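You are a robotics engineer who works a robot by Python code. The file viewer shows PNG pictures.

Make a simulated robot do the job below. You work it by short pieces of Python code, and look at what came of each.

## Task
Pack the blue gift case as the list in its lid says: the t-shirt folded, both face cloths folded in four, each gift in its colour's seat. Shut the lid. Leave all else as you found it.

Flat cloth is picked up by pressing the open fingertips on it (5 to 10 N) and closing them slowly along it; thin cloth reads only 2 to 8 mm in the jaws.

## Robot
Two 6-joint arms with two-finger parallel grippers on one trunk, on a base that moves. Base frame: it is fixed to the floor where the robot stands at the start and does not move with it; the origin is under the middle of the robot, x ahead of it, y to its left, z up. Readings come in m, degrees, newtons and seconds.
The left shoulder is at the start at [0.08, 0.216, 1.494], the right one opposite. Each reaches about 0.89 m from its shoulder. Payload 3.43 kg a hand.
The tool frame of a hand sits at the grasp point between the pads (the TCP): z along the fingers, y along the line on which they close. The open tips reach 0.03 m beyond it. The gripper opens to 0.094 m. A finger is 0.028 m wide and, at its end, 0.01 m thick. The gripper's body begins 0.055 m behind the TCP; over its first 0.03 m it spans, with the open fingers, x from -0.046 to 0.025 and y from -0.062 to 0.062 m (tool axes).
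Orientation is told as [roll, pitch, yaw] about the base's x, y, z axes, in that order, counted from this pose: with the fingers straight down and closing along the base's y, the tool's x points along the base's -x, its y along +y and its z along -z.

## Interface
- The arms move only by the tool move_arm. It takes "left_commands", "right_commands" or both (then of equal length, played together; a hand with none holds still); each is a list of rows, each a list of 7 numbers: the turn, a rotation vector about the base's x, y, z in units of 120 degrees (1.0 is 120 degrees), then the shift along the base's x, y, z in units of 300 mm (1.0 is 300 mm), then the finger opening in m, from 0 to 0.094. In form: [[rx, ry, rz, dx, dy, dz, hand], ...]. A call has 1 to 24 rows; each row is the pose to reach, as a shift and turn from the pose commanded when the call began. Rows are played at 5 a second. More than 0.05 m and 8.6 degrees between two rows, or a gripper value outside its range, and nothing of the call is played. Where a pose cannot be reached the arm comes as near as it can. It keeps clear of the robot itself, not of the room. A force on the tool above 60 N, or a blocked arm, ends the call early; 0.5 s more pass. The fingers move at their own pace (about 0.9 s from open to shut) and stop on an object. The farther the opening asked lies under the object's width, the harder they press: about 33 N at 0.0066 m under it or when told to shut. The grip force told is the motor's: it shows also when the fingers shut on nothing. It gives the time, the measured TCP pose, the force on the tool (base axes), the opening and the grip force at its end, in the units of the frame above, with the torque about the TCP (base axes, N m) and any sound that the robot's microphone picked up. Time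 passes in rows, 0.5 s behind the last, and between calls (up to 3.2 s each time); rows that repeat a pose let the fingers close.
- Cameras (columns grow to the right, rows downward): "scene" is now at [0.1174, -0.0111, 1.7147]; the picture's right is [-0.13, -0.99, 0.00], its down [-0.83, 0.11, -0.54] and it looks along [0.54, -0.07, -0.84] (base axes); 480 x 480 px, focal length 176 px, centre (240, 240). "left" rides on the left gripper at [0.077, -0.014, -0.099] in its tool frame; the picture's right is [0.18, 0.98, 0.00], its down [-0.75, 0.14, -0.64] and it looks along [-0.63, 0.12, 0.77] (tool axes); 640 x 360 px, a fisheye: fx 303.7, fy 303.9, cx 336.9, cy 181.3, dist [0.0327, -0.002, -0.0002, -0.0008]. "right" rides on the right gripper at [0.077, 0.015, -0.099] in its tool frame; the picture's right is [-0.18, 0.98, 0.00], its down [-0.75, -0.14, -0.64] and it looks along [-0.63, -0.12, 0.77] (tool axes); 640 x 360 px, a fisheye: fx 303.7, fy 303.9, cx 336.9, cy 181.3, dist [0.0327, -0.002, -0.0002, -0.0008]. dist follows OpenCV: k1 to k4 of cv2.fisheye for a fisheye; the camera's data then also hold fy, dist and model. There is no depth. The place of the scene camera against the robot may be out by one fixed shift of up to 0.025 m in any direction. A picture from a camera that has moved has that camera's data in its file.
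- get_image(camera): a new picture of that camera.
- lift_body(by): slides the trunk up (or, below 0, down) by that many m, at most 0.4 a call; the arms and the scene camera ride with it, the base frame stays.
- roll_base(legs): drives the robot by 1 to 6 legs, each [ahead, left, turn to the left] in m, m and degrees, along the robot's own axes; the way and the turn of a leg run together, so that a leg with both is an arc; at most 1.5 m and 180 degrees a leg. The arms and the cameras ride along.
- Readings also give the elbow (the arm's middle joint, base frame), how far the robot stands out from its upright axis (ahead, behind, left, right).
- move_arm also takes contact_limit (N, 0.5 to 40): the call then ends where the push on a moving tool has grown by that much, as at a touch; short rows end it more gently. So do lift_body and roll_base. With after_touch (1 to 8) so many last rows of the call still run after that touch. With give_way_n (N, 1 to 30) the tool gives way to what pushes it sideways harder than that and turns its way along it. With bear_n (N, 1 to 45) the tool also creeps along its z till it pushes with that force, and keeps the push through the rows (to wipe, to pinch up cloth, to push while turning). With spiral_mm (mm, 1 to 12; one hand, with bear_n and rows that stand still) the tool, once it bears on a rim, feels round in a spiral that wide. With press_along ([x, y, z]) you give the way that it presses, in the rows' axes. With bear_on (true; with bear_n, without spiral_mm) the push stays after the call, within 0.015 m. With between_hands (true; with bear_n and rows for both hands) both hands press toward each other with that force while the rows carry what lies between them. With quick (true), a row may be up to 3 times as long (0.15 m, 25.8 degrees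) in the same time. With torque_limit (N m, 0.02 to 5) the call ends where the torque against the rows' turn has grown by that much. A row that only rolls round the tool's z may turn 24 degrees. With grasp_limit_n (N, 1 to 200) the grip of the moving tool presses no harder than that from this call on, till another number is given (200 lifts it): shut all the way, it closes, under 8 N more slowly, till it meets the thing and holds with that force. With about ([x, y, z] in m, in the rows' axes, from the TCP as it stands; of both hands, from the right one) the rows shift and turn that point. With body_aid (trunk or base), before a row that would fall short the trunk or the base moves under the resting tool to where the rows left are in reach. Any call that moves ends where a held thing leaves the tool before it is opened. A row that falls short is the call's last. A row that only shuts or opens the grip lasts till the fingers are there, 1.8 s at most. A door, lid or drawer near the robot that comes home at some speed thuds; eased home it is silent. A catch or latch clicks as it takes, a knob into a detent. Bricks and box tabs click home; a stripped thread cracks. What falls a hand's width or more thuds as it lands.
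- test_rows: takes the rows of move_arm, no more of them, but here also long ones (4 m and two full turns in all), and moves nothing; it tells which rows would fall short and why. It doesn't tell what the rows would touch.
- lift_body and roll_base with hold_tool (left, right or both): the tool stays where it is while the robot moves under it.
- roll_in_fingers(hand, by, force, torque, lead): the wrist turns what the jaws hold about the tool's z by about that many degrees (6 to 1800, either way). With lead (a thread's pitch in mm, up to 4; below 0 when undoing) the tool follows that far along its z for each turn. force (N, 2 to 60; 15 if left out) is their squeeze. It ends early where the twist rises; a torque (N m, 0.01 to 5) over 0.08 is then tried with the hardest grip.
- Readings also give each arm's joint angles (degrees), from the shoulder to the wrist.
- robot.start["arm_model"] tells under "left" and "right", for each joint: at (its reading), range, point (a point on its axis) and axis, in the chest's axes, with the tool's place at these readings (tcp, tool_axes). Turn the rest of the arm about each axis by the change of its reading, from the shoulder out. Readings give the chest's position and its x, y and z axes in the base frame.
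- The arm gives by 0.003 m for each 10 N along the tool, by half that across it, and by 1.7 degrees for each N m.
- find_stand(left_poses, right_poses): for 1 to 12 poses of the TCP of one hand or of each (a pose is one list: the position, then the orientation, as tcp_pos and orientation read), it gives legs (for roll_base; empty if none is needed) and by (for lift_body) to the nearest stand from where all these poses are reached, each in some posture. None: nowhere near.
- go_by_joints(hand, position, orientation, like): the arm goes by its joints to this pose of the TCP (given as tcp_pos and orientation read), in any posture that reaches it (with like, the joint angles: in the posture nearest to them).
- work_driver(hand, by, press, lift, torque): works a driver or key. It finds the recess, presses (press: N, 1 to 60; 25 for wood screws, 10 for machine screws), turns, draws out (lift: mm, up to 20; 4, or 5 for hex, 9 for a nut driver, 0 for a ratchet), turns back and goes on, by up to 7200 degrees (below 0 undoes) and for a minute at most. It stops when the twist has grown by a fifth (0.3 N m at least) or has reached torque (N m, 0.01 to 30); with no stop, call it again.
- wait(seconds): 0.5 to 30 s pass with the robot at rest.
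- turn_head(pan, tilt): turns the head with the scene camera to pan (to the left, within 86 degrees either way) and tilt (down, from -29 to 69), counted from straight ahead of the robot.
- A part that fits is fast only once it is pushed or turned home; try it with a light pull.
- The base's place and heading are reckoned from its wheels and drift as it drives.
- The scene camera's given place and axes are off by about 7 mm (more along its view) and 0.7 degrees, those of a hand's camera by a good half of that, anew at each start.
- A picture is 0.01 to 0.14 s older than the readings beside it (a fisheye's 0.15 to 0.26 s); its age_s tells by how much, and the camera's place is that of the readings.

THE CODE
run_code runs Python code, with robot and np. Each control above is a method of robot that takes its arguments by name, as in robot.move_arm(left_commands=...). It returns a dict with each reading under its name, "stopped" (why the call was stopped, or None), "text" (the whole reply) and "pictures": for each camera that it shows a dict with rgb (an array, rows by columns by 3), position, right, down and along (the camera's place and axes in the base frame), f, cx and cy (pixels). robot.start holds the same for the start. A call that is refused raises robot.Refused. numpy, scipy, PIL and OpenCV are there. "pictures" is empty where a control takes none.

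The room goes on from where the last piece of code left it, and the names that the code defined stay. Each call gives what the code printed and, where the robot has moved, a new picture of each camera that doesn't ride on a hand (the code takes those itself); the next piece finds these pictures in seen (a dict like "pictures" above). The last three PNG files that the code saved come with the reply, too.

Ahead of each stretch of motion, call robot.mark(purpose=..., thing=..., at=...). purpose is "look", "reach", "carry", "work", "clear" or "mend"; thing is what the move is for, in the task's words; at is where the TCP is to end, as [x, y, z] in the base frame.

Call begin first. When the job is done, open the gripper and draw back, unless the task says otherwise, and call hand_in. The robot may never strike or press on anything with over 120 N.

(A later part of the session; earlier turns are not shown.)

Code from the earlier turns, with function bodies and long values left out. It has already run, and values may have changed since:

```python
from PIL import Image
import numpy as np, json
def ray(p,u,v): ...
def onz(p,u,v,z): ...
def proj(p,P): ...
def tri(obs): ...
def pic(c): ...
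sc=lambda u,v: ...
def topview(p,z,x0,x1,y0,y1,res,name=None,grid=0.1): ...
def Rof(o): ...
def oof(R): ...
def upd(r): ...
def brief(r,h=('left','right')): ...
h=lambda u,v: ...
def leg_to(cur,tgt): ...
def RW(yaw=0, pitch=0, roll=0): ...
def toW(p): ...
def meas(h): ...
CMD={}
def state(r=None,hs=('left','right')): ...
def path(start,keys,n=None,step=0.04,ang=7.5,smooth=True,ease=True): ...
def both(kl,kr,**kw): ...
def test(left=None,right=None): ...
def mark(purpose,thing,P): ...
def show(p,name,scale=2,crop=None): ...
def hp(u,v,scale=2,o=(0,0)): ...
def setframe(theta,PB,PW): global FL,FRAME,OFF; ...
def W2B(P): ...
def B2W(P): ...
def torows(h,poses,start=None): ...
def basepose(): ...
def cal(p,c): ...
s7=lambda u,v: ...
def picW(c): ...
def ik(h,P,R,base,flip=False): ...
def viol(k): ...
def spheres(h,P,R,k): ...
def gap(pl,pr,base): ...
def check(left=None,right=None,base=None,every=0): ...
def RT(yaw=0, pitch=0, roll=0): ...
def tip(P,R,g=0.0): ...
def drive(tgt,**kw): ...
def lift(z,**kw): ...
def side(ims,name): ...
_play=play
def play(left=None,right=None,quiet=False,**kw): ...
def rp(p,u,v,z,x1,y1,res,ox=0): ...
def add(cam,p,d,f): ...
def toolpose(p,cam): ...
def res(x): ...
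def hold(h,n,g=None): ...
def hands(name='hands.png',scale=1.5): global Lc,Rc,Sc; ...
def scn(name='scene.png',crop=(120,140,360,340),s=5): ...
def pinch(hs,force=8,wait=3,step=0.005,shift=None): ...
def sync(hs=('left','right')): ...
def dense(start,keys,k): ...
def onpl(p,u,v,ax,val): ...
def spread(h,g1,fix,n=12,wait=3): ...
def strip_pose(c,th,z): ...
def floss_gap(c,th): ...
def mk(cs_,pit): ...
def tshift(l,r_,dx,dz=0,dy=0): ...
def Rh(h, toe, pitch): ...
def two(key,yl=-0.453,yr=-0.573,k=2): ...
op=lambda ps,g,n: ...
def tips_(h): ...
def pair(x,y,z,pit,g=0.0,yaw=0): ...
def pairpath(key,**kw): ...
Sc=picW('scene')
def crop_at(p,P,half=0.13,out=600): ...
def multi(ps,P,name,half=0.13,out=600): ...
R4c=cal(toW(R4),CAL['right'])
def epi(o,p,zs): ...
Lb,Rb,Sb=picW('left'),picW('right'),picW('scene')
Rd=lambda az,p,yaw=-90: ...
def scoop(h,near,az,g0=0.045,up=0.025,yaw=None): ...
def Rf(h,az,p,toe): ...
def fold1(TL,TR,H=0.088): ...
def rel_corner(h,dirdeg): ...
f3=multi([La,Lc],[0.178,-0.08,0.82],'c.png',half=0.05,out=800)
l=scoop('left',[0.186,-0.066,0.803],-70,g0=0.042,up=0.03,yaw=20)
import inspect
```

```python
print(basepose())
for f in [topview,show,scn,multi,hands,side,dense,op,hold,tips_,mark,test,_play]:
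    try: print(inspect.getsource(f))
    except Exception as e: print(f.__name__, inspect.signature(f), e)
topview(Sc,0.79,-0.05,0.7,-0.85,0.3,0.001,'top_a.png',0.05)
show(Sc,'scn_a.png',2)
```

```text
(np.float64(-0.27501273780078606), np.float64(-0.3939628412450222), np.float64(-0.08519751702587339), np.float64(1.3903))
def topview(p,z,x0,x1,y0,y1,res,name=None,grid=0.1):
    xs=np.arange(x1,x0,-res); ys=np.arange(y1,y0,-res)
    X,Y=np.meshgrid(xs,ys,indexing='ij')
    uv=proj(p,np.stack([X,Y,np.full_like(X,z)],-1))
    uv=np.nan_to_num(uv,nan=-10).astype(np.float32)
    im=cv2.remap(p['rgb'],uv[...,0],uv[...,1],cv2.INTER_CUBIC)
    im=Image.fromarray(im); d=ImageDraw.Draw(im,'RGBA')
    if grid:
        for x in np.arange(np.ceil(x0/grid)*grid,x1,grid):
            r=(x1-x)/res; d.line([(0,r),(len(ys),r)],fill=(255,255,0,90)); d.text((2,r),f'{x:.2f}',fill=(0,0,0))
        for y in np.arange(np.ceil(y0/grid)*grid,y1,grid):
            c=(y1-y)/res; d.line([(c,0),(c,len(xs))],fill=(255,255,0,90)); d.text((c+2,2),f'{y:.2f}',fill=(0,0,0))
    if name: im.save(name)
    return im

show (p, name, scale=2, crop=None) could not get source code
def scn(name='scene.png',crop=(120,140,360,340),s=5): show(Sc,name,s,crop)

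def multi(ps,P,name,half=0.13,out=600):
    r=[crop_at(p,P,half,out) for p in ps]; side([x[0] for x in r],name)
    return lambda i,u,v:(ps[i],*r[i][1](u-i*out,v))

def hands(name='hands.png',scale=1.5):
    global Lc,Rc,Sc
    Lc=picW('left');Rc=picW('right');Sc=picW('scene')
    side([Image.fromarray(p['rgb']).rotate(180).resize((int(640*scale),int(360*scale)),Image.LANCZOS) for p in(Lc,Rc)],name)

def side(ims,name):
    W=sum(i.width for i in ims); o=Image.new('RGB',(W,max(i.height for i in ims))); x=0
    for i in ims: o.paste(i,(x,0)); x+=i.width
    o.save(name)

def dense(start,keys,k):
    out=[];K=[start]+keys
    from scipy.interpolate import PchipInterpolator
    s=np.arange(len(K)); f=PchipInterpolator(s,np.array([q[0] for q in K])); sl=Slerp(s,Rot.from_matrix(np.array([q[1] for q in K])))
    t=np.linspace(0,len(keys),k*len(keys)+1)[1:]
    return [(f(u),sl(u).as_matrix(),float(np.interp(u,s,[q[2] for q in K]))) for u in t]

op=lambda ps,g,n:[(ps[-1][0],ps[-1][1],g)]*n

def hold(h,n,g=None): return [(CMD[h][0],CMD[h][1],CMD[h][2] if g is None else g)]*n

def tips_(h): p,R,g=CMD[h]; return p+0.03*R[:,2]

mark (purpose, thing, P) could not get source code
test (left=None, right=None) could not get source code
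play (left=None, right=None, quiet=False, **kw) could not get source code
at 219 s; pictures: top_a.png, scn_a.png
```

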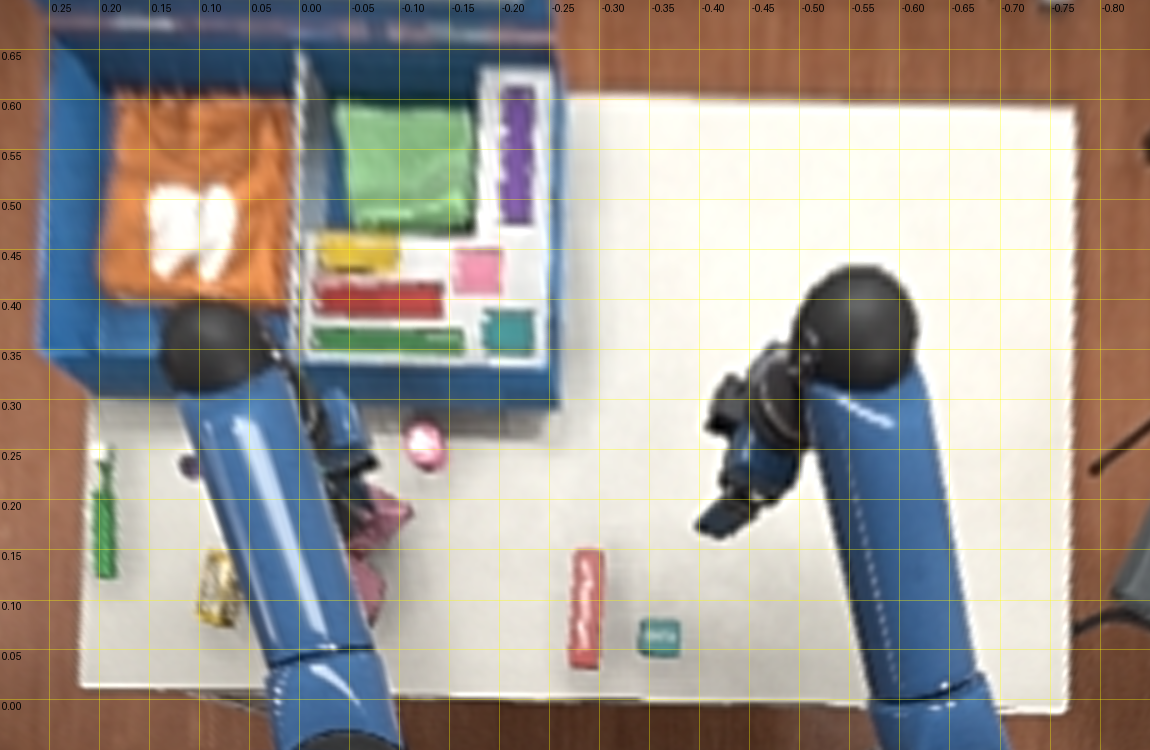

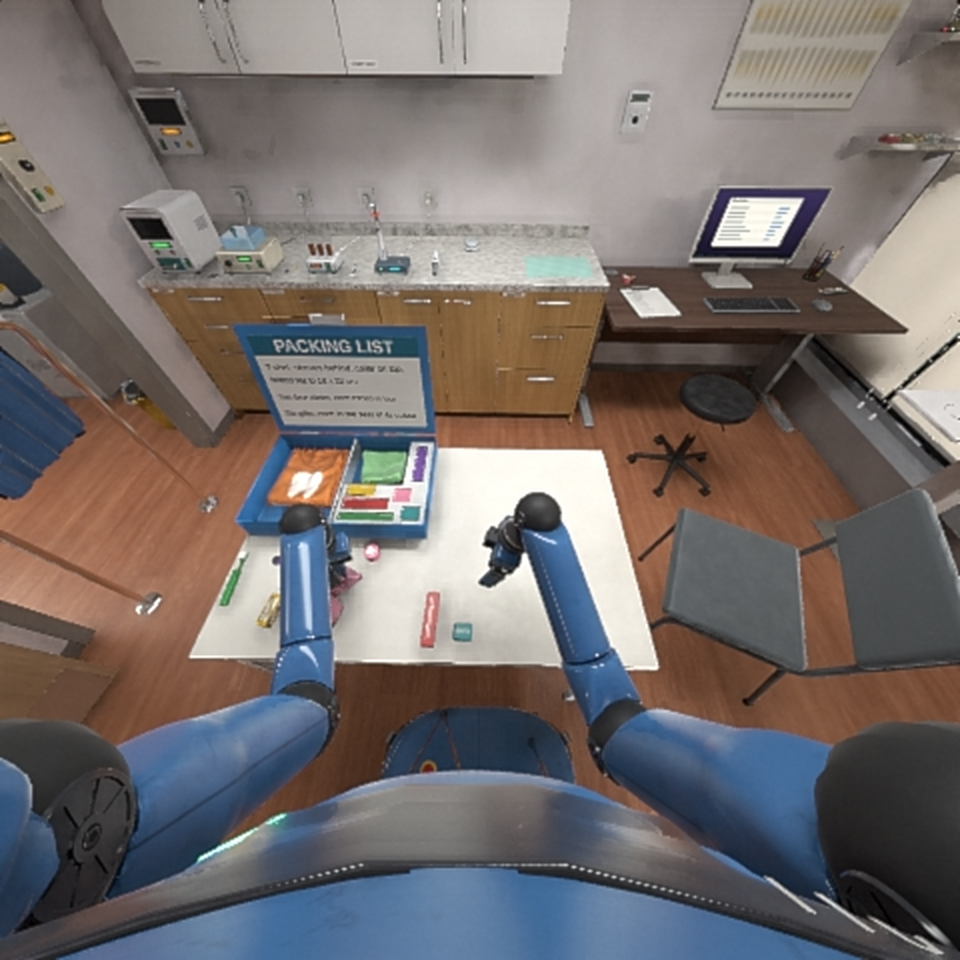

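```python
kl=[tip((0.178,-0.055,0.88),RT(8,5)),tip((0.175,-0.05,1.0),RT(-25,26)),tip((0.20,-0.09,1.11),RT(-60,44)),tip((0.24,-0.22,1.135),RT(-85,47)),tip((0.30,-0.39,1.145),RT(-90,45))]
kr=[tip((0.15,-0.6,0.94),RT(85,21,10),0.06),tip((0.13,-0.75,0.95),RT(90,22,20),0.045)]
l,r=both(kl,kr,step=0.035)
print(len(l)); print(check(l,r,every=3)); print(test(l[:24],r[:24]))
```

```text
23
0 [ 0.18 -0.06  0.86] [  17.    5.   97.   -0. -101.    1.] 0.508 | [ 0.17 -0.44  0.93] [ -18.    3.  112.   15. -103.  -53.] 0.445 gap 0.265 el z 1.03 1.03
3 [ 0.17 -0.05  0.93] [  20.    3.  113.   -2. -108.   17.] 0.438 | [ 0.16 -0.48  0.94] [ -14.   -1.  118.   13. -104.  -59.] 0.418 gap 0.307 el z 1.03 1.03
6 [ 0.16 -0.05  1.  ] [  23.   -0.  127.   -7. -108.   36.] 0.37 | [ 0.15 -0.52  0.95] [  -8.   -4.  123.   11. -104.  -67.] 0.389 gap 0.315 el z 1.03 1.03
9 [ 0.16 -0.06  1.07] [  25.    0.  138.  -13. -108.   55.] 0.314 | [ 0.14 -0.57  0.96] [  -1.   -8.  128.   11. -102.  -77.] 0.365 gap 0.317 el z 1.03 1.03
12 [ 0.18 -0.09  1.13] [  21.    2.  146.  -15. -106.   71.] 0.273 | [ 0.14 -0.62  0.97] [   9.  -11.  131.   14. -101.  -88.] 0.352 gap 0.316 el z 1.03 1.03
15 [ 0.21 -0.19  1.15] [  -2.    5.  146.    2. -105.   78.] 0.272 | [ 0.13 -0.67  0.97] [  22.   -9.  130.   21. -104.  -98.] 0.357 gap 0.309 el z 1.03 1.03
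18 [ 0.24 -0.29  1.16] [ -20.   13.  137.   15. -105.   77.] 0.319 | [ 0.12 -0.71  0.98] [  32.   -6.  127.   27. -108. -106.] 0.372 gap 0.286 el z 1.05 1.03
21 [ 0.27 -0.37  1.17] [ -30.   21.  125.   22. -104.   73.] 0.379 | [ 0.12 -0.75  0.98] [  40.   -3.  123.   31. -112. -112.] 0.391 gap 0.262 el z 1.07 1.03
22 [ 0.28 -0.39  1.17] [ -33.   23.  121.   23. -104.   71.] 0.399 | [ 0.12 -0.76  0.98] [  42.   -2.  122.   32. -112. -114.] 0.398 gap 0.255 el z 1.07 1.03
worst violation L 2.2 R -0.6, gap 0.255
[np.float64(2.2133132583357167), np.float64(-0.5701218410293336), np.float64(0.25501998945508925)]
left hand would fall short: row 15 (row 15: joint 3 at its end (1 is at the shoulder); short by 0.029 m and 5.0 degrees; another posture of the arm reaches the last pose; with body_aid the robot looks for a place from which the rows are in reach)
at 219 s; pictures: scene
```

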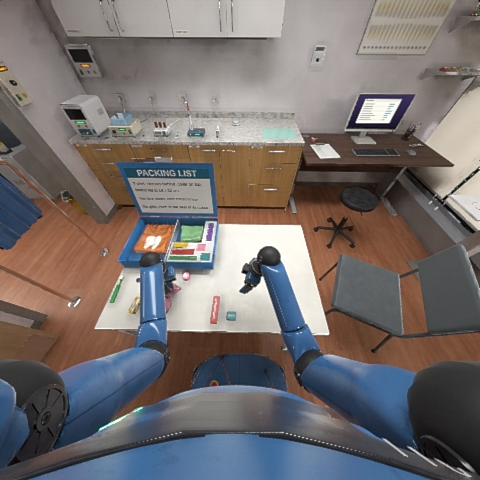

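```python
kl=[tip((0.18,-0.055,0.88),RT(8,5)),tip((0.185,-0.05,1.0),RT(-25,24)),tip((0.215,-0.085,1.10),RT(-60,40)),tip((0.245,-0.22,1.125),RT(-85,44)),tip((0.30,-0.39,1.145),RT(-90,45))]
l,r=both(kl,kr,step=0.035)
print(len(l)); print(check(l,r)); t=test(l,r); print(t)
if 'every row is in reach' in t:
    mark('carry','pink face cloth',l[-1][0]); play(l,r); hands('hands_b.png'); scn('scn_b.png',(120,140,360,340),4)
```

```text
23
worst violation L -1.6 R -0.6, gap 0.255
[np.float64(-1.6113042834555813), np.float64(-0.5701218410293336), np.float64(0.25501998945508925)]
every row is in reach
t 224.6 stopped: None []
  left [ 0.2786 -0.3902  1.1661] yaw -90.0 pitch -0.0 roll 45.1 F [-1.2  1.1 -1.2] w 0.003 ff 3.3 q [-32.7, 23.4, 0.0, 121.6, -23.3, -103.6, -71.3]
  right [ 0.1184 -0.7598  0.977 ] yaw 90.1 pitch 20.0 roll -21.8 F [-0.2 -1.3 -0.4] w 0.0458 ff 0.0 q [42.0, -1.4, 0.0, 121.8, 31.7, -112.9, -113.7]
at 225 s; pictures: scene, hands_b.png, scn_b.png
```

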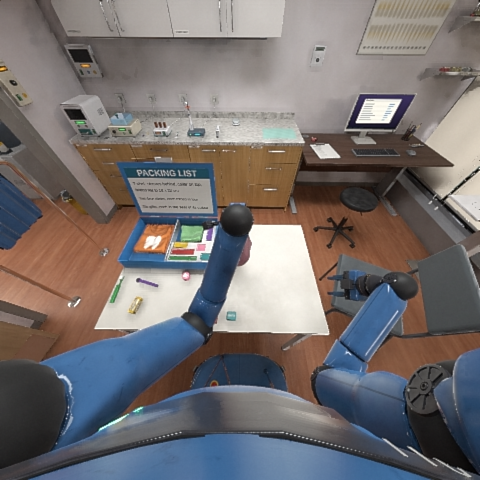

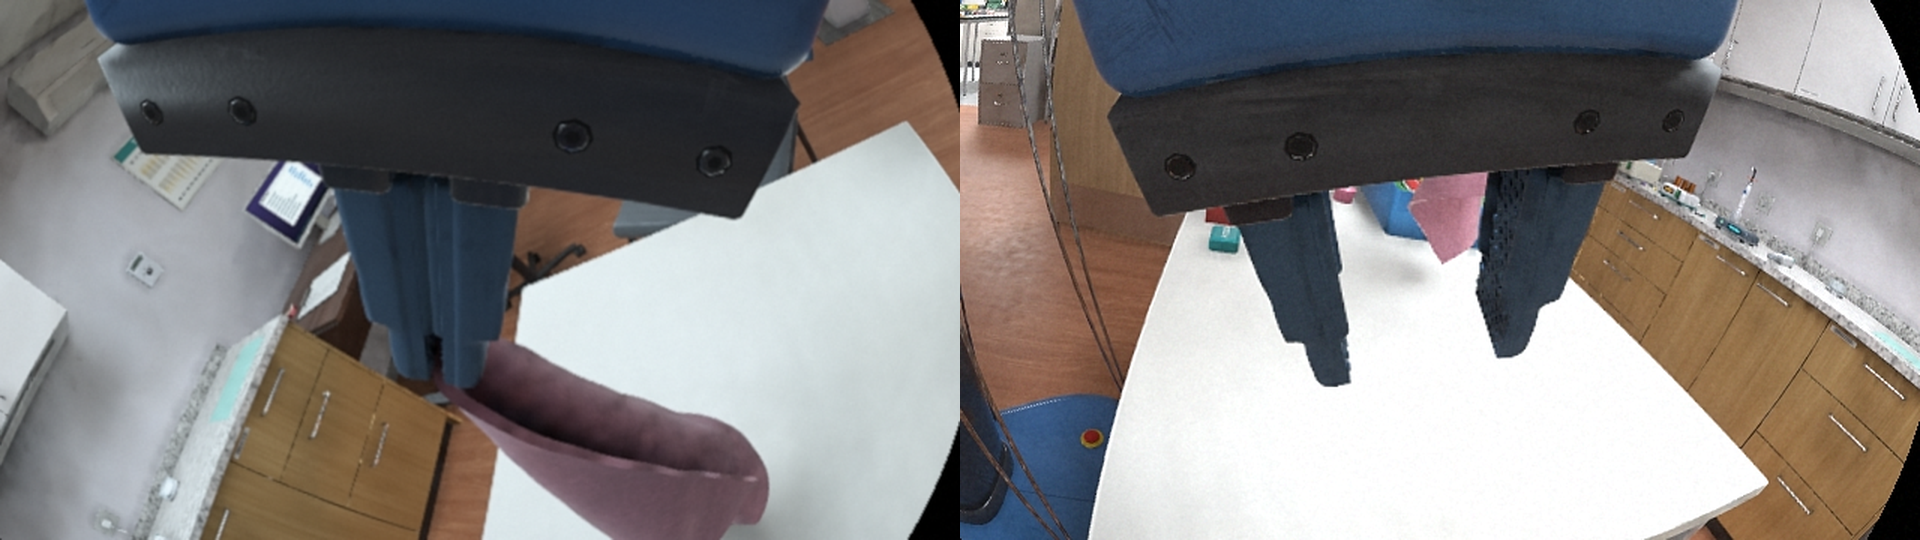

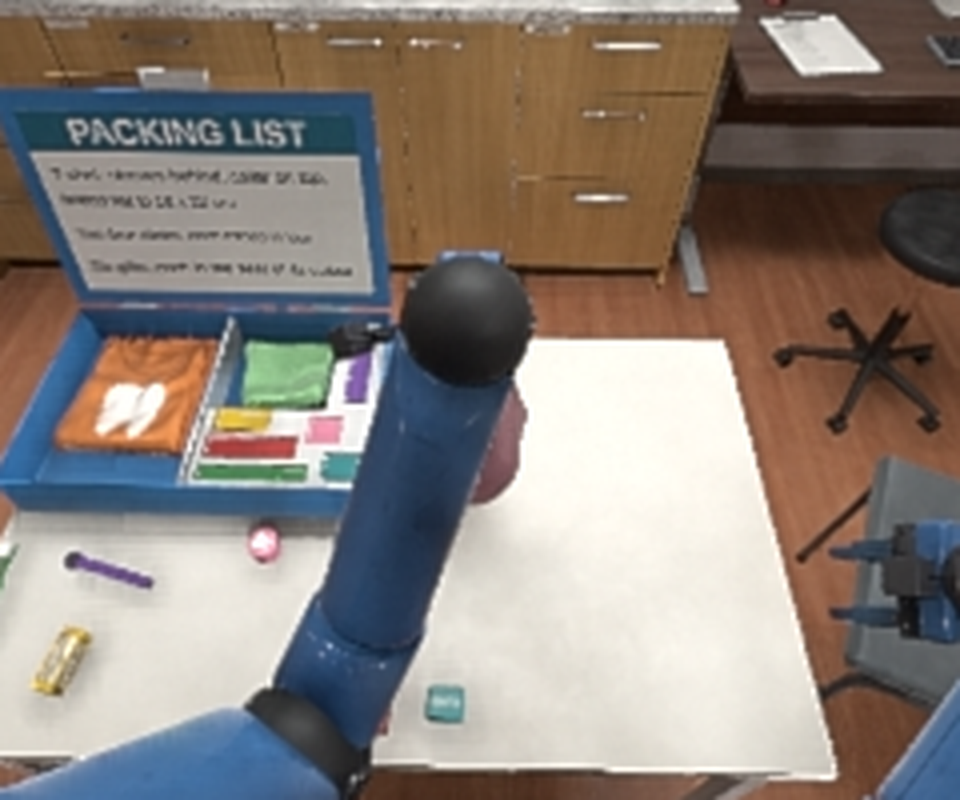

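```python
side([Image.fromarray(Lc['rgb']).rotate(180).crop((240,160,640,360)).resize((1000,500),Image.LANCZOS),Image.fromarray(Rc['rgb']).rotate(180).crop((260,90,400,200)).resize((636,500),Image.LANCZOS)],'hang.png')
print(onpl(Rc,*hp(1443,264,1.5,960),1,-0.39))
```

```text
Traceback (most recent call last):
  File "code83", line 2, in <module>
    print(onpl(Rc,*hp(1443,264,1.5,960),1,-0.39))
                   ~~^^^^^^^^^^^^^^^^^^
TypeError: 'int' object is not subscriptable
at 225 s; pictures: hang.png
```

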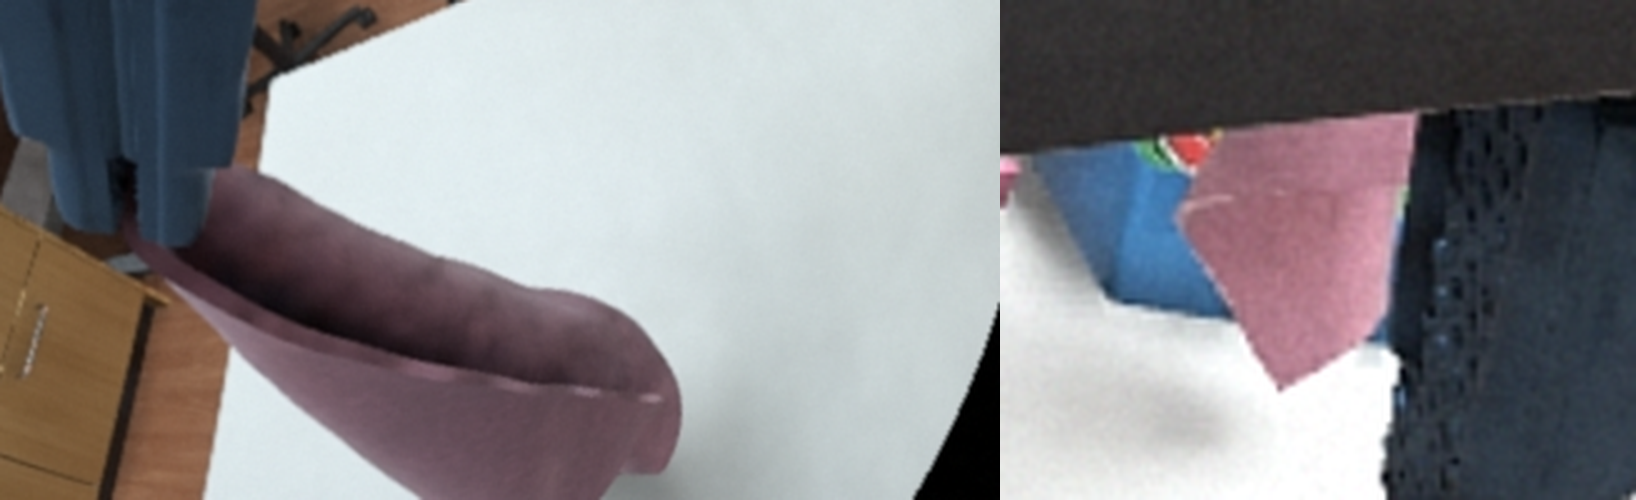

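```python
def rp(u,v): return (639-u,359-v)
def cL(u,v): return rp(240+(u+0.5)/2.5-0.5,160+(v+0.5)/2.5-0.5)
def cR(u,v): return rp(260+(u-1000+0.5)/4.543-0.5,90+(v+0.5)/4.543-0.5)
print('bottom',onpl(Rc,*cR(1282,390),1,-0.39))
for y in(-0.36,-0.39,-0.42,-0.45): print('side',y,onpl(Rc,*cR(1176,215),1,y))
for uv in[(660,398),(665,470),(680,410),(625,472),(600,498)]:
    print(uv,tri([(Lc,*cL(*uv)),(Rc,*cR(1176,215))]),[np.round(onz(Lc,*cL(*uv),z),3) for z in(0.9,0.93,0.96)])
import PIL.ImageEnhance as IE
a=Image.fromarray(Lc['rgb']).rotate(180).crop((380,230,540,360)).resize((960,780),Image.BICUBIC)
b=Image.fromarray(Sc['rgb']).crop((220,220,280,280)).resize((780,780),Image.BICUBIC)
side([IE.Contrast(a).enhance(1.5),b],'hang2.png')
```

```text
bottom [ 0.33146432 -0.39        0.80496139]
side -0.36 [ 0.27431135 -0.36        0.86350864]
side -0.39 [ 0.26189996 -0.39        0.87358211]
side -0.42 [ 0.24948858 -0.42        0.88365557]
side -0.45 [ 0.23707719 -0.45        0.89372903]
(660, 398) (array([ 0.2616, -0.4047,  0.8793]), array([0.0055, 0.0055])) [array([ 0.263, -0.401,  0.9  ]), array([ 0.257, -0.394,  0.93 ]), array([ 0.252, -0.386,  0.96 ])]
(665, 470) (array([ 0.268 , -0.377 ,  0.8693]), array([0.0007, 0.0007])) [array([ 0.263, -0.372,  0.9  ]), array([ 0.257, -0.368,  0.93 ]), array([ 0.252, -0.363,  0.96 ])]
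(680, 410) (array([ 0.2585, -0.4001,  0.877 ]), array([0.0007, 0.0007])) [array([ 0.255, -0.395,  0.9  ]), array([ 0.25 , -0.388,  0.93 ]), array([ 0.246, -0.381,  0.96 ])]
(625, 472) (array([ 0.2772, -0.3759,  0.8704]), array([0.0091, 0.0091])) [array([ 0.279, -0.374,  0.9  ]), array([ 0.272, -0.369,  0.93 ]), array([ 0.265, -0.364,  0.96 ])]
(600, 498) (array([ 0.2855, -0.3652,  0.8677]), array([0.0129, 0.0129])) [array([ 0.29 , -0.365,  0.9  ]), array([ 0.282, -0.361,  0.93 ]), array([ 0.273, -0.357,  0.96 ])]
at 225 s; pictures: hang2.png
```

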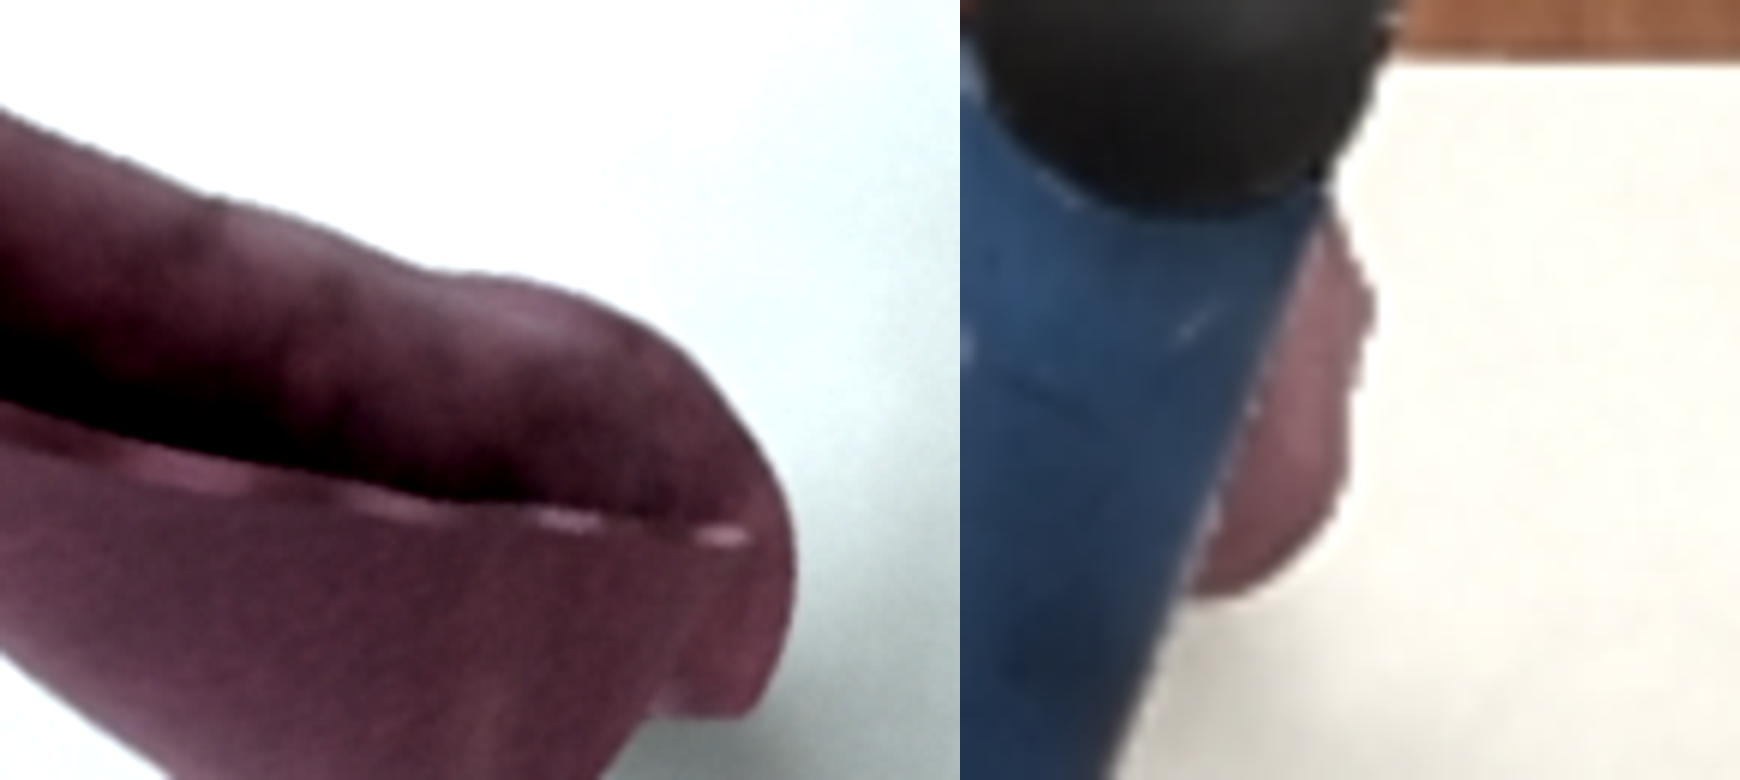

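```python
for p in(30,34,38):
    kl=[tip((0.39,-0.43,1.16),RT(0,p))]
    kr=[tip((0.17,-0.64,0.945),RW(45,40,0),0.045),tip((0.21,-0.50,0.93),RW(12,62,0),0.04)]
    l,r=both(kl,kr,step=0.035)
    print(p,len(l)); print(check(l,r,every=4)); print(test(l,r))
```

```text
30 13
0 [ 0.28 -0.39  1.17] [ -33.   25.  120.   24. -104.   66.] 0.407 | [ 0.12 -0.75  0.98] [  41.   -2.  122.   33. -112. -108.] 0.398 gap 0.253 el z 1.08 1.03
4 [ 0.31 -0.4   1.17] [ -32.   32.  110.   23. -107.   38.] 0.45 | [ 0.15 -0.69  0.97] [  33.   -5.  122.   37. -105.  -77.] 0.397 gap 0.246 el z 1.10 1.03
8 [ 0.35 -0.42  1.18] [ -30.   40.   99.   20. -109.    6.] 0.497 | [ 0.17 -0.6   0.96] [ 16. -17. 125.  35. -73. -48.] 0.38 gap 0.224 el z 1.13 1.03
12 [ 0.38 -0.43  1.19] [ -28.   45.   91.   14. -108.  -20.] 0.532 | [ 0.18 -0.51  0.94] [-18. -23. 119. -10. -35.  11.] 0.41 gap 0.154 el z 1.16 1.04
worst violation L -4.0 R -1.2, gap 0.154
[np.float64(-4.039674566659485), np.float64(-1.1520885169297657), np.float64(0.15446495893773154)]
every row is in reach
34 13
0 [ 0.28 -0.39  1.17] [ -33.   25.  120.   23. -104.   66.] 0.406 | [ 0.12 -0.75  0.98] [  41.   -2.  122.   33. -112. -108.] 0.398 gap 0.253 el z 1.08 1.03
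4 [ 0.31 -0.4   1.17] [ -32.   31.  111.   23. -106.   38.] 0.445 | [ 0.15 -0.69  0.97] [  33.   -5.  122.   37. -105.  -77.] 0.397 gap 0.246 el z 1.10 1.03
8 [ 0.35 -0.42  1.18] [ -30.   38.  102.   20. -106.    6.] 0.488 | [ 0.17 -0.6   0.96] [ 16. -17. 125.  35. -73. -48.] 0.38 gap 0.224 el z 1.13 1.03
12 [ 0.37 -0.43  1.18] [ -29.   43.   94.   16. -105.  -20.] 0.52 | [ 0.18 -0.51  0.94] [-18. -23. 119. -10. -35.  11.] 0.41 gap 0.149 el z 1.15 1.04
worst violation L -6.7 R -1.2, gap 0.149
[np.float64(-6.68728049989987), np.float64(-1.1520885169297657), np.float64(0.149110138813419)]
every row is in reach
38 13
0 [ 0.28 -0.39  1.17] [ -33.   24.  120.   23. -104.   66.] 0.406 | [ 0.12 -0.75  0.98] [  41.   -2.  122.   33. -112. -108.] 0.398 gap 0.253 el z 1.08 1.03
4 [ 0.31 -0.4   1.17] [ -32.   30.  113.   23. -104.   38.] 0.441 | [ 0.15 -0.69  0.97] [  33.   -5.  122.   37. -105.  -77.] 0.397 gap 0.247 el z 1.09 1.03
8 [ 0.35 -0.42  1.18] [ -31.   36.  104.   21. -104.    6.] 0.479 | [ 0.17 -0.6   0.96] [ 16. -17. 125.  35. -73. -48.] 0.38 gap 0.223 el z 1.12 1.03
12 [ 0.37 -0.43  1.18] [ -30.   40.   97.   18. -102.  -20.] 0.509 | [ 0.18 -0.51  0.94] [-18. -23. 119. -10. -35.  11.] 0.41 gap 0.145 el z 1.14 1.04
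worst violation L -9.0 R -1.2, gap 0.145
[np.float64(-9.004183144673974), np.float64(-1.1520885169297657), np.float64(0.14516524972535483)]
every row is in reach
at 228 s; pictures: scene
```

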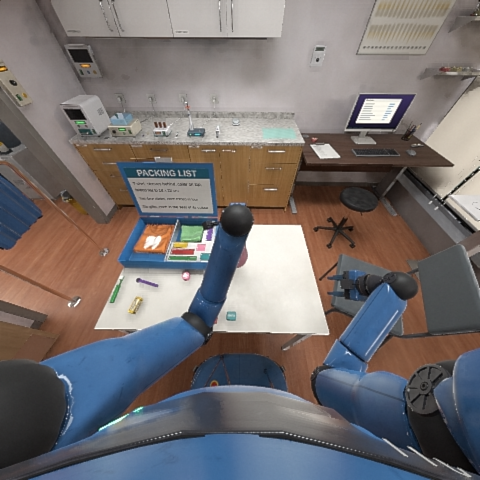

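```python
kl=[tip((0.39,-0.43,1.16),RT(0,30))]
kr=[tip((0.17,-0.65,0.945),RW(48,38,0),0.045),tip((0.21,-0.52,0.93),RW(18,60,0),0.04)]
l,r=both(kl,kr,step=0.035)
mark('reach','second corner of the pink face cloth',r[-1][0]); play(l,r); hands('hands_c.png'); scn('scn_c.png',(180,190,330,320),6)
```

```text
t 231.0 stopped: None []
  left [ 0.3755 -0.4304  1.1851] yaw -0.1 pitch 30.1 roll 0.0 F [-0.9 -0.6  0.5] w 0.003 ff 3.6 q [-28.2, 45.1, 0.0, 90.8, -14.5, -108.3, 20.3]
  right [ 0.1854 -0.5287  0.9451] yaw 18.0 pitch 60.2 roll 0.2 F [-1.8 -3.6 -2.6] w 0.0398 ff 0.0 q [-7.0, -22.8, 0.0, 120.4, 15.7, -38.9, -17.9]
at 231 s; pictures: scene, hands_c.png, scn_c.png
```

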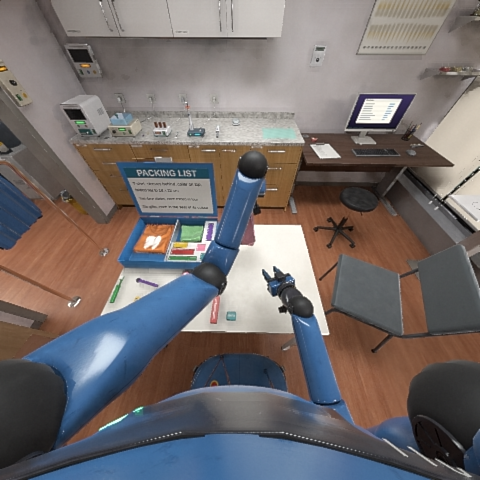

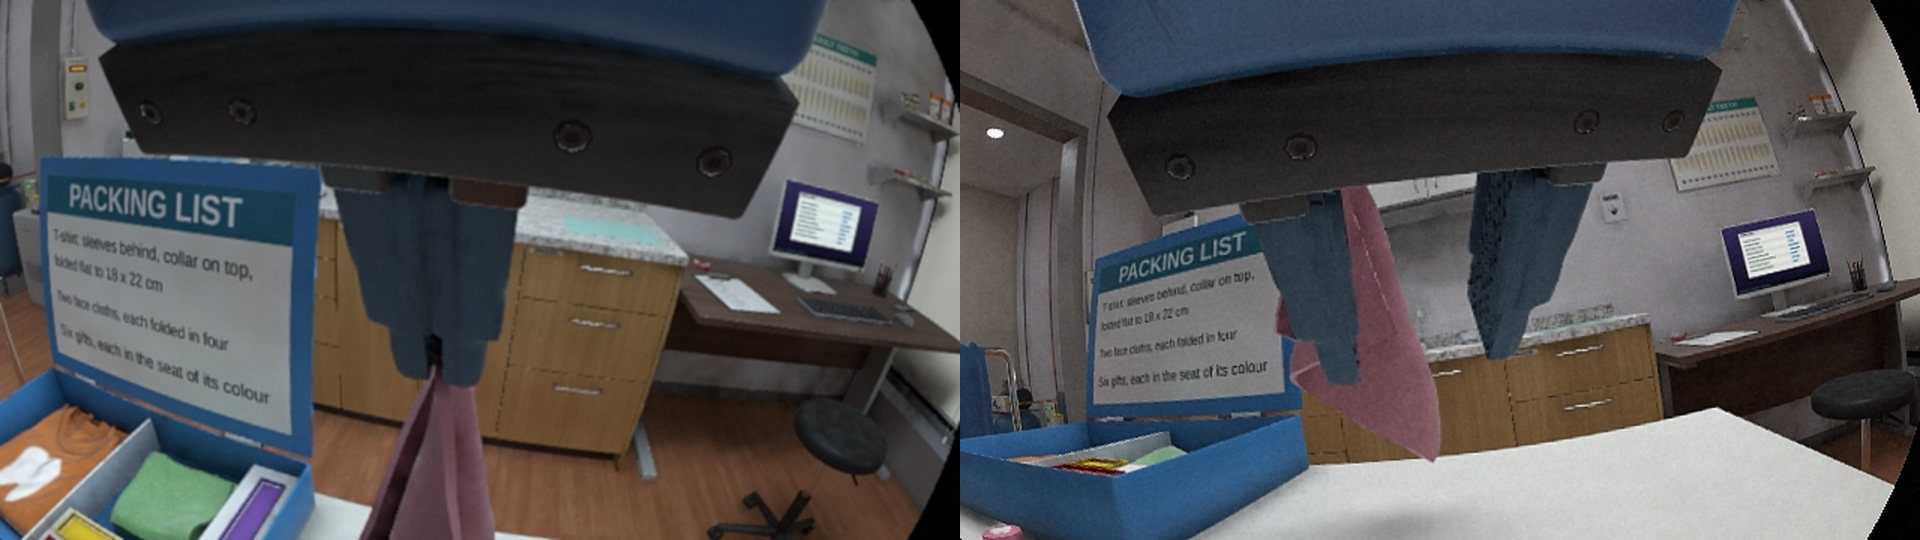

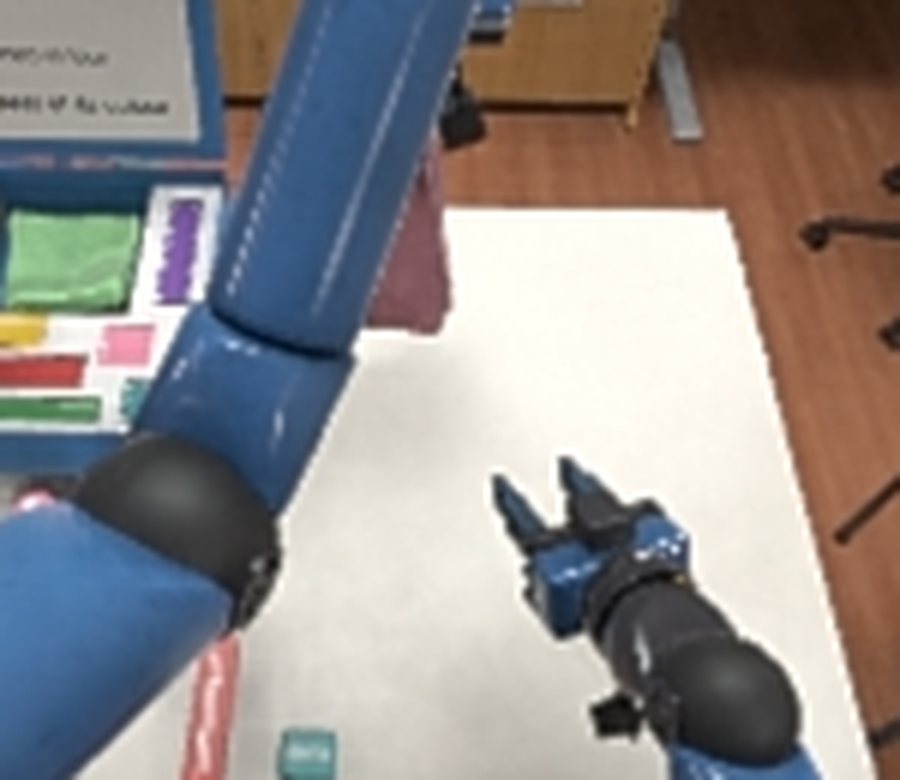

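```python
hands('hands_d.png')
def avgpic(c,n=6):
    ps=[picW(c) for _ in range(n)]; p=dict(ps[-1]); p['rgb']=np.mean([q['rgb'] for q in ps],0).astype(np.uint8); return p
Lc=avgpic('left');Rc=avgpic('right');Sc=avgpic('scene')
a=Image.fromarray(Lc['rgb']).rotate(180).crop((220,220,360,360)).resize((840,840),Image.BICUBIC)
b=Image.fromarray(Rc['rgb']).rotate(180).crop((190,110,350,320)).resize((640,840),Image.BICUBIC)
side([IE.Brightness(a).enhance(1.6),IE.Brightness(b).enhance(1.6)],'hang3.png')
```

```text
at 235 s; pictures: hands_d.png, hang3.png
```

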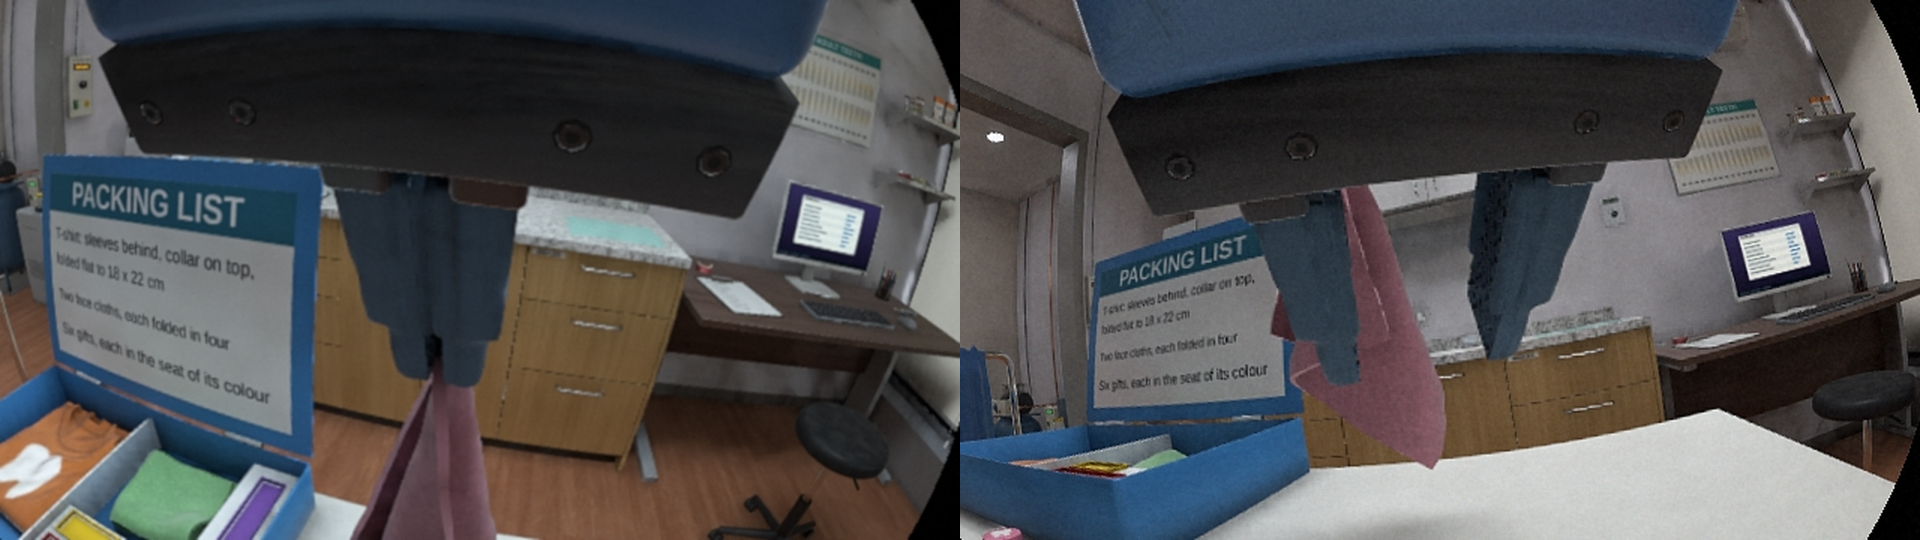

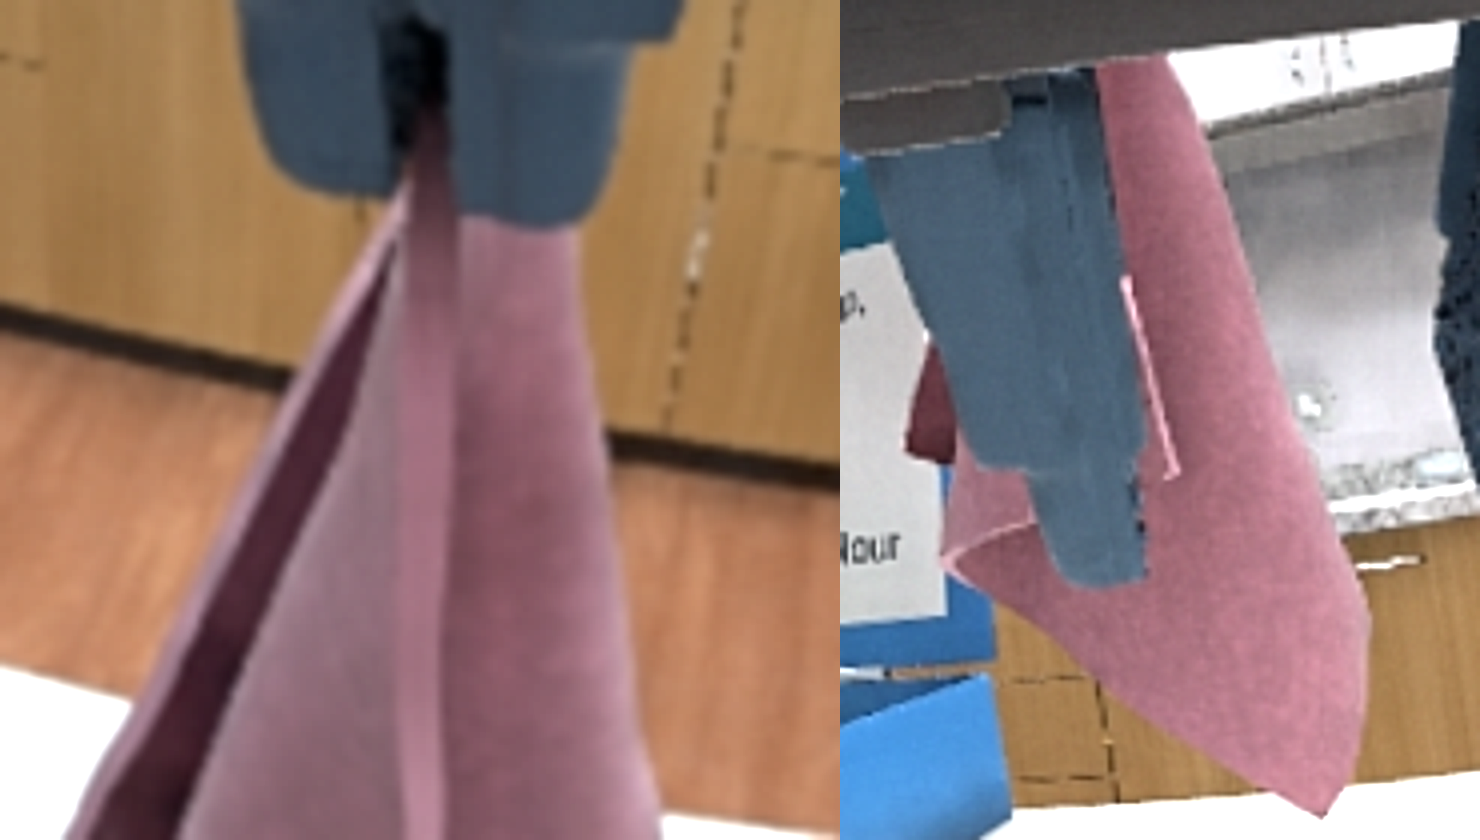

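```python
def cL(u,v): return rp(220+(u+0.5)/6-0.5,220+(v+0.5)/6-0.5)
def cR(u,v): return rp(190+(u-840+0.5)/4-0.5,110+(v+0.5)/4-0.5)
TL=tips_('left')
for x in(0.33,0.35,0.36,0.37,0.38,0.39,0.41):
    P=onpl(Rc,*cR(1176,474),0,x); P2=onpl(Rc,*cR(1127,280),0,x)
    s=proj(Sc,P); q=proj(Lc,P2)
    print(np.round(P,3),'dist',round(np.linalg.norm(P-TL),3),'scene crop',np.round((s-[180,190]+0.5)*6),'| edge',np.round(P2,3),np.round((np.array([639,359])-q-[220,220])*6))
print('edge in left cam',[np.round(onz(Lc,*cL(422,838),z),3) for z in(1.12,1.10,1.08,1.05)])
for nm,uv in(('fold',(945,562)),('bottom',(1322,818)),('other',(908,452)),('rfold',(1368,610))):
    print(nm,[(np.round(P,3),round(float(np.linalg.norm(P-TL)),3)) for P in[onpl(Rc,*cR(*uv),0,x) for x in(0.36,0.39,0.42)]])
im=Image.fromarray(Sc['rgb']).crop((230,205,275,260)).resize((720,880),Image.BICUBIC); IE.Brightness(im).enhance(1.3).save('sc_h.png')
```

```text
[ 0.33  -0.466  0.933] dist 0.238 scene crop [446. 343.] | edge [ 0.33  -0.461  0.98 ] [ 504. 1604.]
[ 0.35  -0.459  0.933] dist 0.232 scene crop [436. 321.] | edge [ 0.35  -0.454  0.983] [ 476. 1444.]
[ 0.36  -0.456  0.933] dist 0.23 scene crop [431. 311.] | edge [ 0.36  -0.45   0.985] [ 463. 1365.]
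[ 0.37  -0.452  0.934] dist 0.228 scene crop [427. 301.] | edge [ 0.37  -0.447  0.987] [ 450. 1287.]
[ 0.38  -0.449  0.934] dist 0.227 scene crop [422. 291.] | edge [ 0.38  -0.443  0.989] [ 438. 1211.]
[ 0.39  -0.446  0.934] dist 0.227 scene crop [418. 281.] | edge [ 0.39  -0.44   0.991] [ 426. 1136.]
[ 0.41  -0.439  0.934] dist 0.227 scene crop [409. 261.] | edge [ 0.41  -0.433  0.995] [405. 992.]
edge in left cam [array([ 0.348, -0.438,  1.12 ]), array([ 0.363, -0.437,  1.1  ]), array([ 0.377, -0.435,  1.08 ]), array([ 0.398, -0.433,  1.05 ])]
fold [(array([ 0.36 , -0.386,  0.919]), 0.247), (array([ 0.39 , -0.369,  0.918]), 0.25), (array([ 0.42 , -0.352,  0.917]), 0.257)]
bottom [(array([ 0.36 , -0.479,  0.841]), 0.325), (array([ 0.39 , -0.472,  0.832]), 0.331), (array([ 0.42 , -0.464,  0.823]), 0.34)]
other [(array([ 0.36 , -0.379,  0.95 ]), 0.218), (array([ 0.39 , -0.361,  0.952]), 0.219), (array([ 0.42 , -0.344,  0.955]), 0.225)]
rfold [(array([ 0.36 , -0.499,  0.892]), 0.278), (array([ 0.39 , -0.494,  0.889]), 0.279), (array([ 0.42 , -0.488,  0.885]), 0.283)]
at 235 s; pictures: sc_h.png
```

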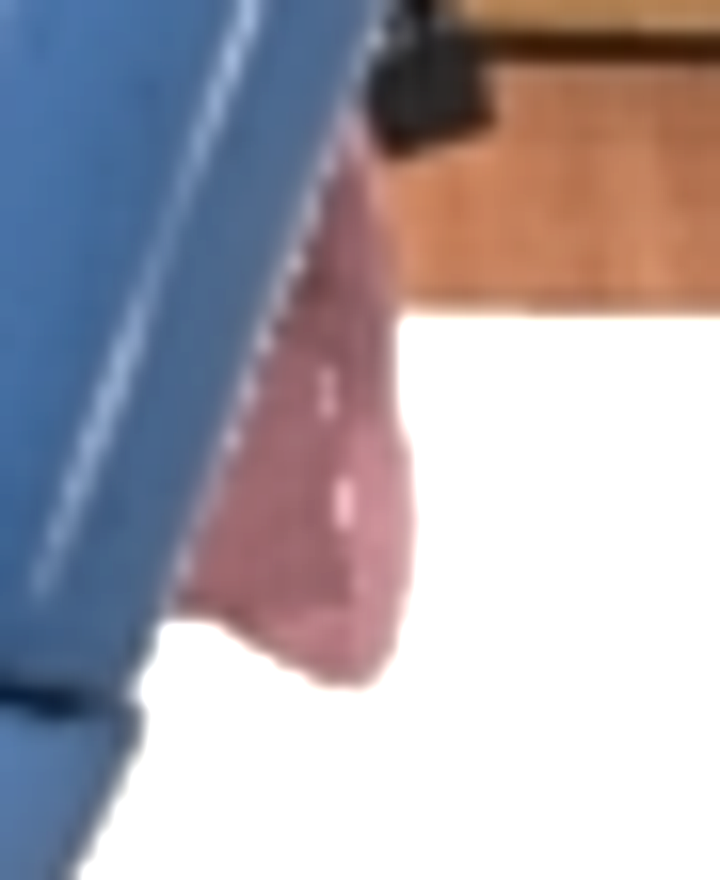

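```python
def cS(u,v): return (230+(u+0.5)/16-0.5,205+(v+0.5)/16-0.5)
print('corner',tri([(Rc,*cR(1176,474)),(Sc,*cS(353,602))]))
print('bottom',tri([(Rc,*cR(1322,818)),(Sc,*cS(355,688))]))
print('rfold',tri([(Rc,*cR(1368,610)),(Sc,*cS(414,520))]))
for uv in[(170,612),(215,620),(260,650),(310,682)]:
    print(uv,[np.round(onz(Sc,*cS(*uv),z),3) for z in(0.93,0.915,0.89,0.86)])
for uv in[(1050,515),(1000,530),(945,562),(1000,612),(1100,682),(1200,745)]:
    print(uv,[np.round(onpl(Rc,*cR(*uv),0,x),3) for x in(0.35,0.37,0.39)])
print(proj(Sc,TL), (proj(Sc,TL)-[230,205]+0.5)*16, (proj(Sc,tips_('right'))-[180,190]+0.5)*6)
```

```text
corner (array([ 0.3555, -0.4569,  0.9332]), array([0.0003, 0.0003]))
bottom (array([ 0.398 , -0.4664,  0.8283]), array([0.0031, 0.0031]))
rfold (array([ 0.4256, -0.4843,  0.8837]), array([0.003, 0.003]))
(170, 612) [array([ 0.355, -0.402,  0.93 ]), array([ 0.365, -0.402,  0.915]), array([ 0.384, -0.402,  0.89 ]), array([ 0.405, -0.402,  0.86 ])]
(215, 620) [array([ 0.351, -0.416,  0.93 ]), array([ 0.362, -0.416,  0.915]), array([ 0.38 , -0.416,  0.89 ]), array([ 0.402, -0.417,  0.86 ])]
(260, 650) [array([ 0.34 , -0.429,  0.93 ]), array([ 0.351, -0.429,  0.915]), array([ 0.369, -0.43 ,  0.89 ]), array([ 0.39 , -0.431,  0.86 ])]
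(310, 682) [array([ 0.329, -0.443,  0.93 ]), array([ 0.339, -0.444,  0.915]), array([ 0.357, -0.445,  0.89 ]), array([ 0.377, -0.447,  0.86 ])]
(1050, 515) [array([ 0.35 , -0.424,  0.928]), array([ 0.37 , -0.415,  0.928]), array([ 0.39 , -0.406,  0.928])]
(1000, 530) [array([ 0.35 , -0.409,  0.926]), array([ 0.37 , -0.399,  0.925]), array([ 0.39 , -0.389,  0.925])]
(945, 562) [array([ 0.35 , -0.391,  0.919]), array([ 0.37 , -0.38 ,  0.918]), array([ 0.39 , -0.369,  0.918])]
(1000, 612) [array([ 0.35 , -0.405,  0.904]), array([ 0.37 , -0.395,  0.903]), array([ 0.39 , -0.385,  0.901])]
(1100, 682) [array([ 0.35 , -0.43 ,  0.884]), array([ 0.37 , -0.422,  0.881]), array([ 0.39 , -0.413,  0.878])]
(1200, 745) [array([ 0.35 , -0.454,  0.865]), array([ 0.37 , -0.447,  0.861]), array([ 0.39 , -0.44 ,  0.856])]
[246.84033715 199.82300644] [277.44539433 -74.83189696] [530.60138176 483.58424029]
at 235 s; pictures: none, as the robot has not moved
```

```python
Rg=RW(80,65); Tg=np.array([0.358,-0.438,0.936]); d=Rg[:,2]
kr=[tip((0.29,-0.535,0.955),RW(52,63),0.04),tip(Tg-0.05*d,Rg,0.04)]
r=path(CMD['right'],kr,step=0.035)
print(len(r),check(None,r,every=3)); t=test(None,r); print(t)
if 'every row is in reach' in t:
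    mark('reach','second corner of the pink face cloth',tip(Tg,Rg)[0]); play(None,r); hands('hands_e.png')
```

```text
0 [ 0.38 -0.43  1.19] [ -28.   45.   91.   14. -108.  -20.] 0.531 | [ 0.2  -0.54  0.95] [ -0. -20. 119.  29. -45. -34.] 0.41 gap 0.188 el z 1.16 1.04
3 [ 0.38 -0.43  1.19] [ -28.   45.   91.   14. -108.  -20.] 0.531 | [ 0.26 -0.56  0.97] [ 13.  -4. 107.  53. -69. -62.] 0.466 gap 0.213 el z 1.16 1.03
6 [ 0.38 -0.43  1.19] [ -28.   45.   91.   14. -108.  -20.] 0.531 | [ 0.31 -0.54  0.97] [ 13.  15.  83.  63. -85. -79.] 0.561 gap 0.201 el z 1.16 1.05
8 [ 0.38 -0.43  1.19] [ -28.   45.   91.   14. -108.  -20.] 0.531 | [ 0.35 -0.51  0.97] [  9.  27.  65.  65. -90. -88.] 0.614 gap 0.172 el z 1.16 1.08
worst violation L -4.6 R -23.0, gap 0.172
9 [np.float64(-4.576756443252947), np.float64(-22.959213627828973), np.float64(0.17241027350597835)]
every row is in reach
t 237.4 stopped: None []
  right [ 0.3459 -0.5095  0.9695] yaw 79.8 pitch 65.1 roll 0.1 F [ 0.3 -2.2 -1.9] w 0.0398 ff 0.0 q [9.2, 26.8, 0.0, 65.1, 65.1, -90.0, -88.0]
at 237 s; pictures: scene, hands_e.png
```

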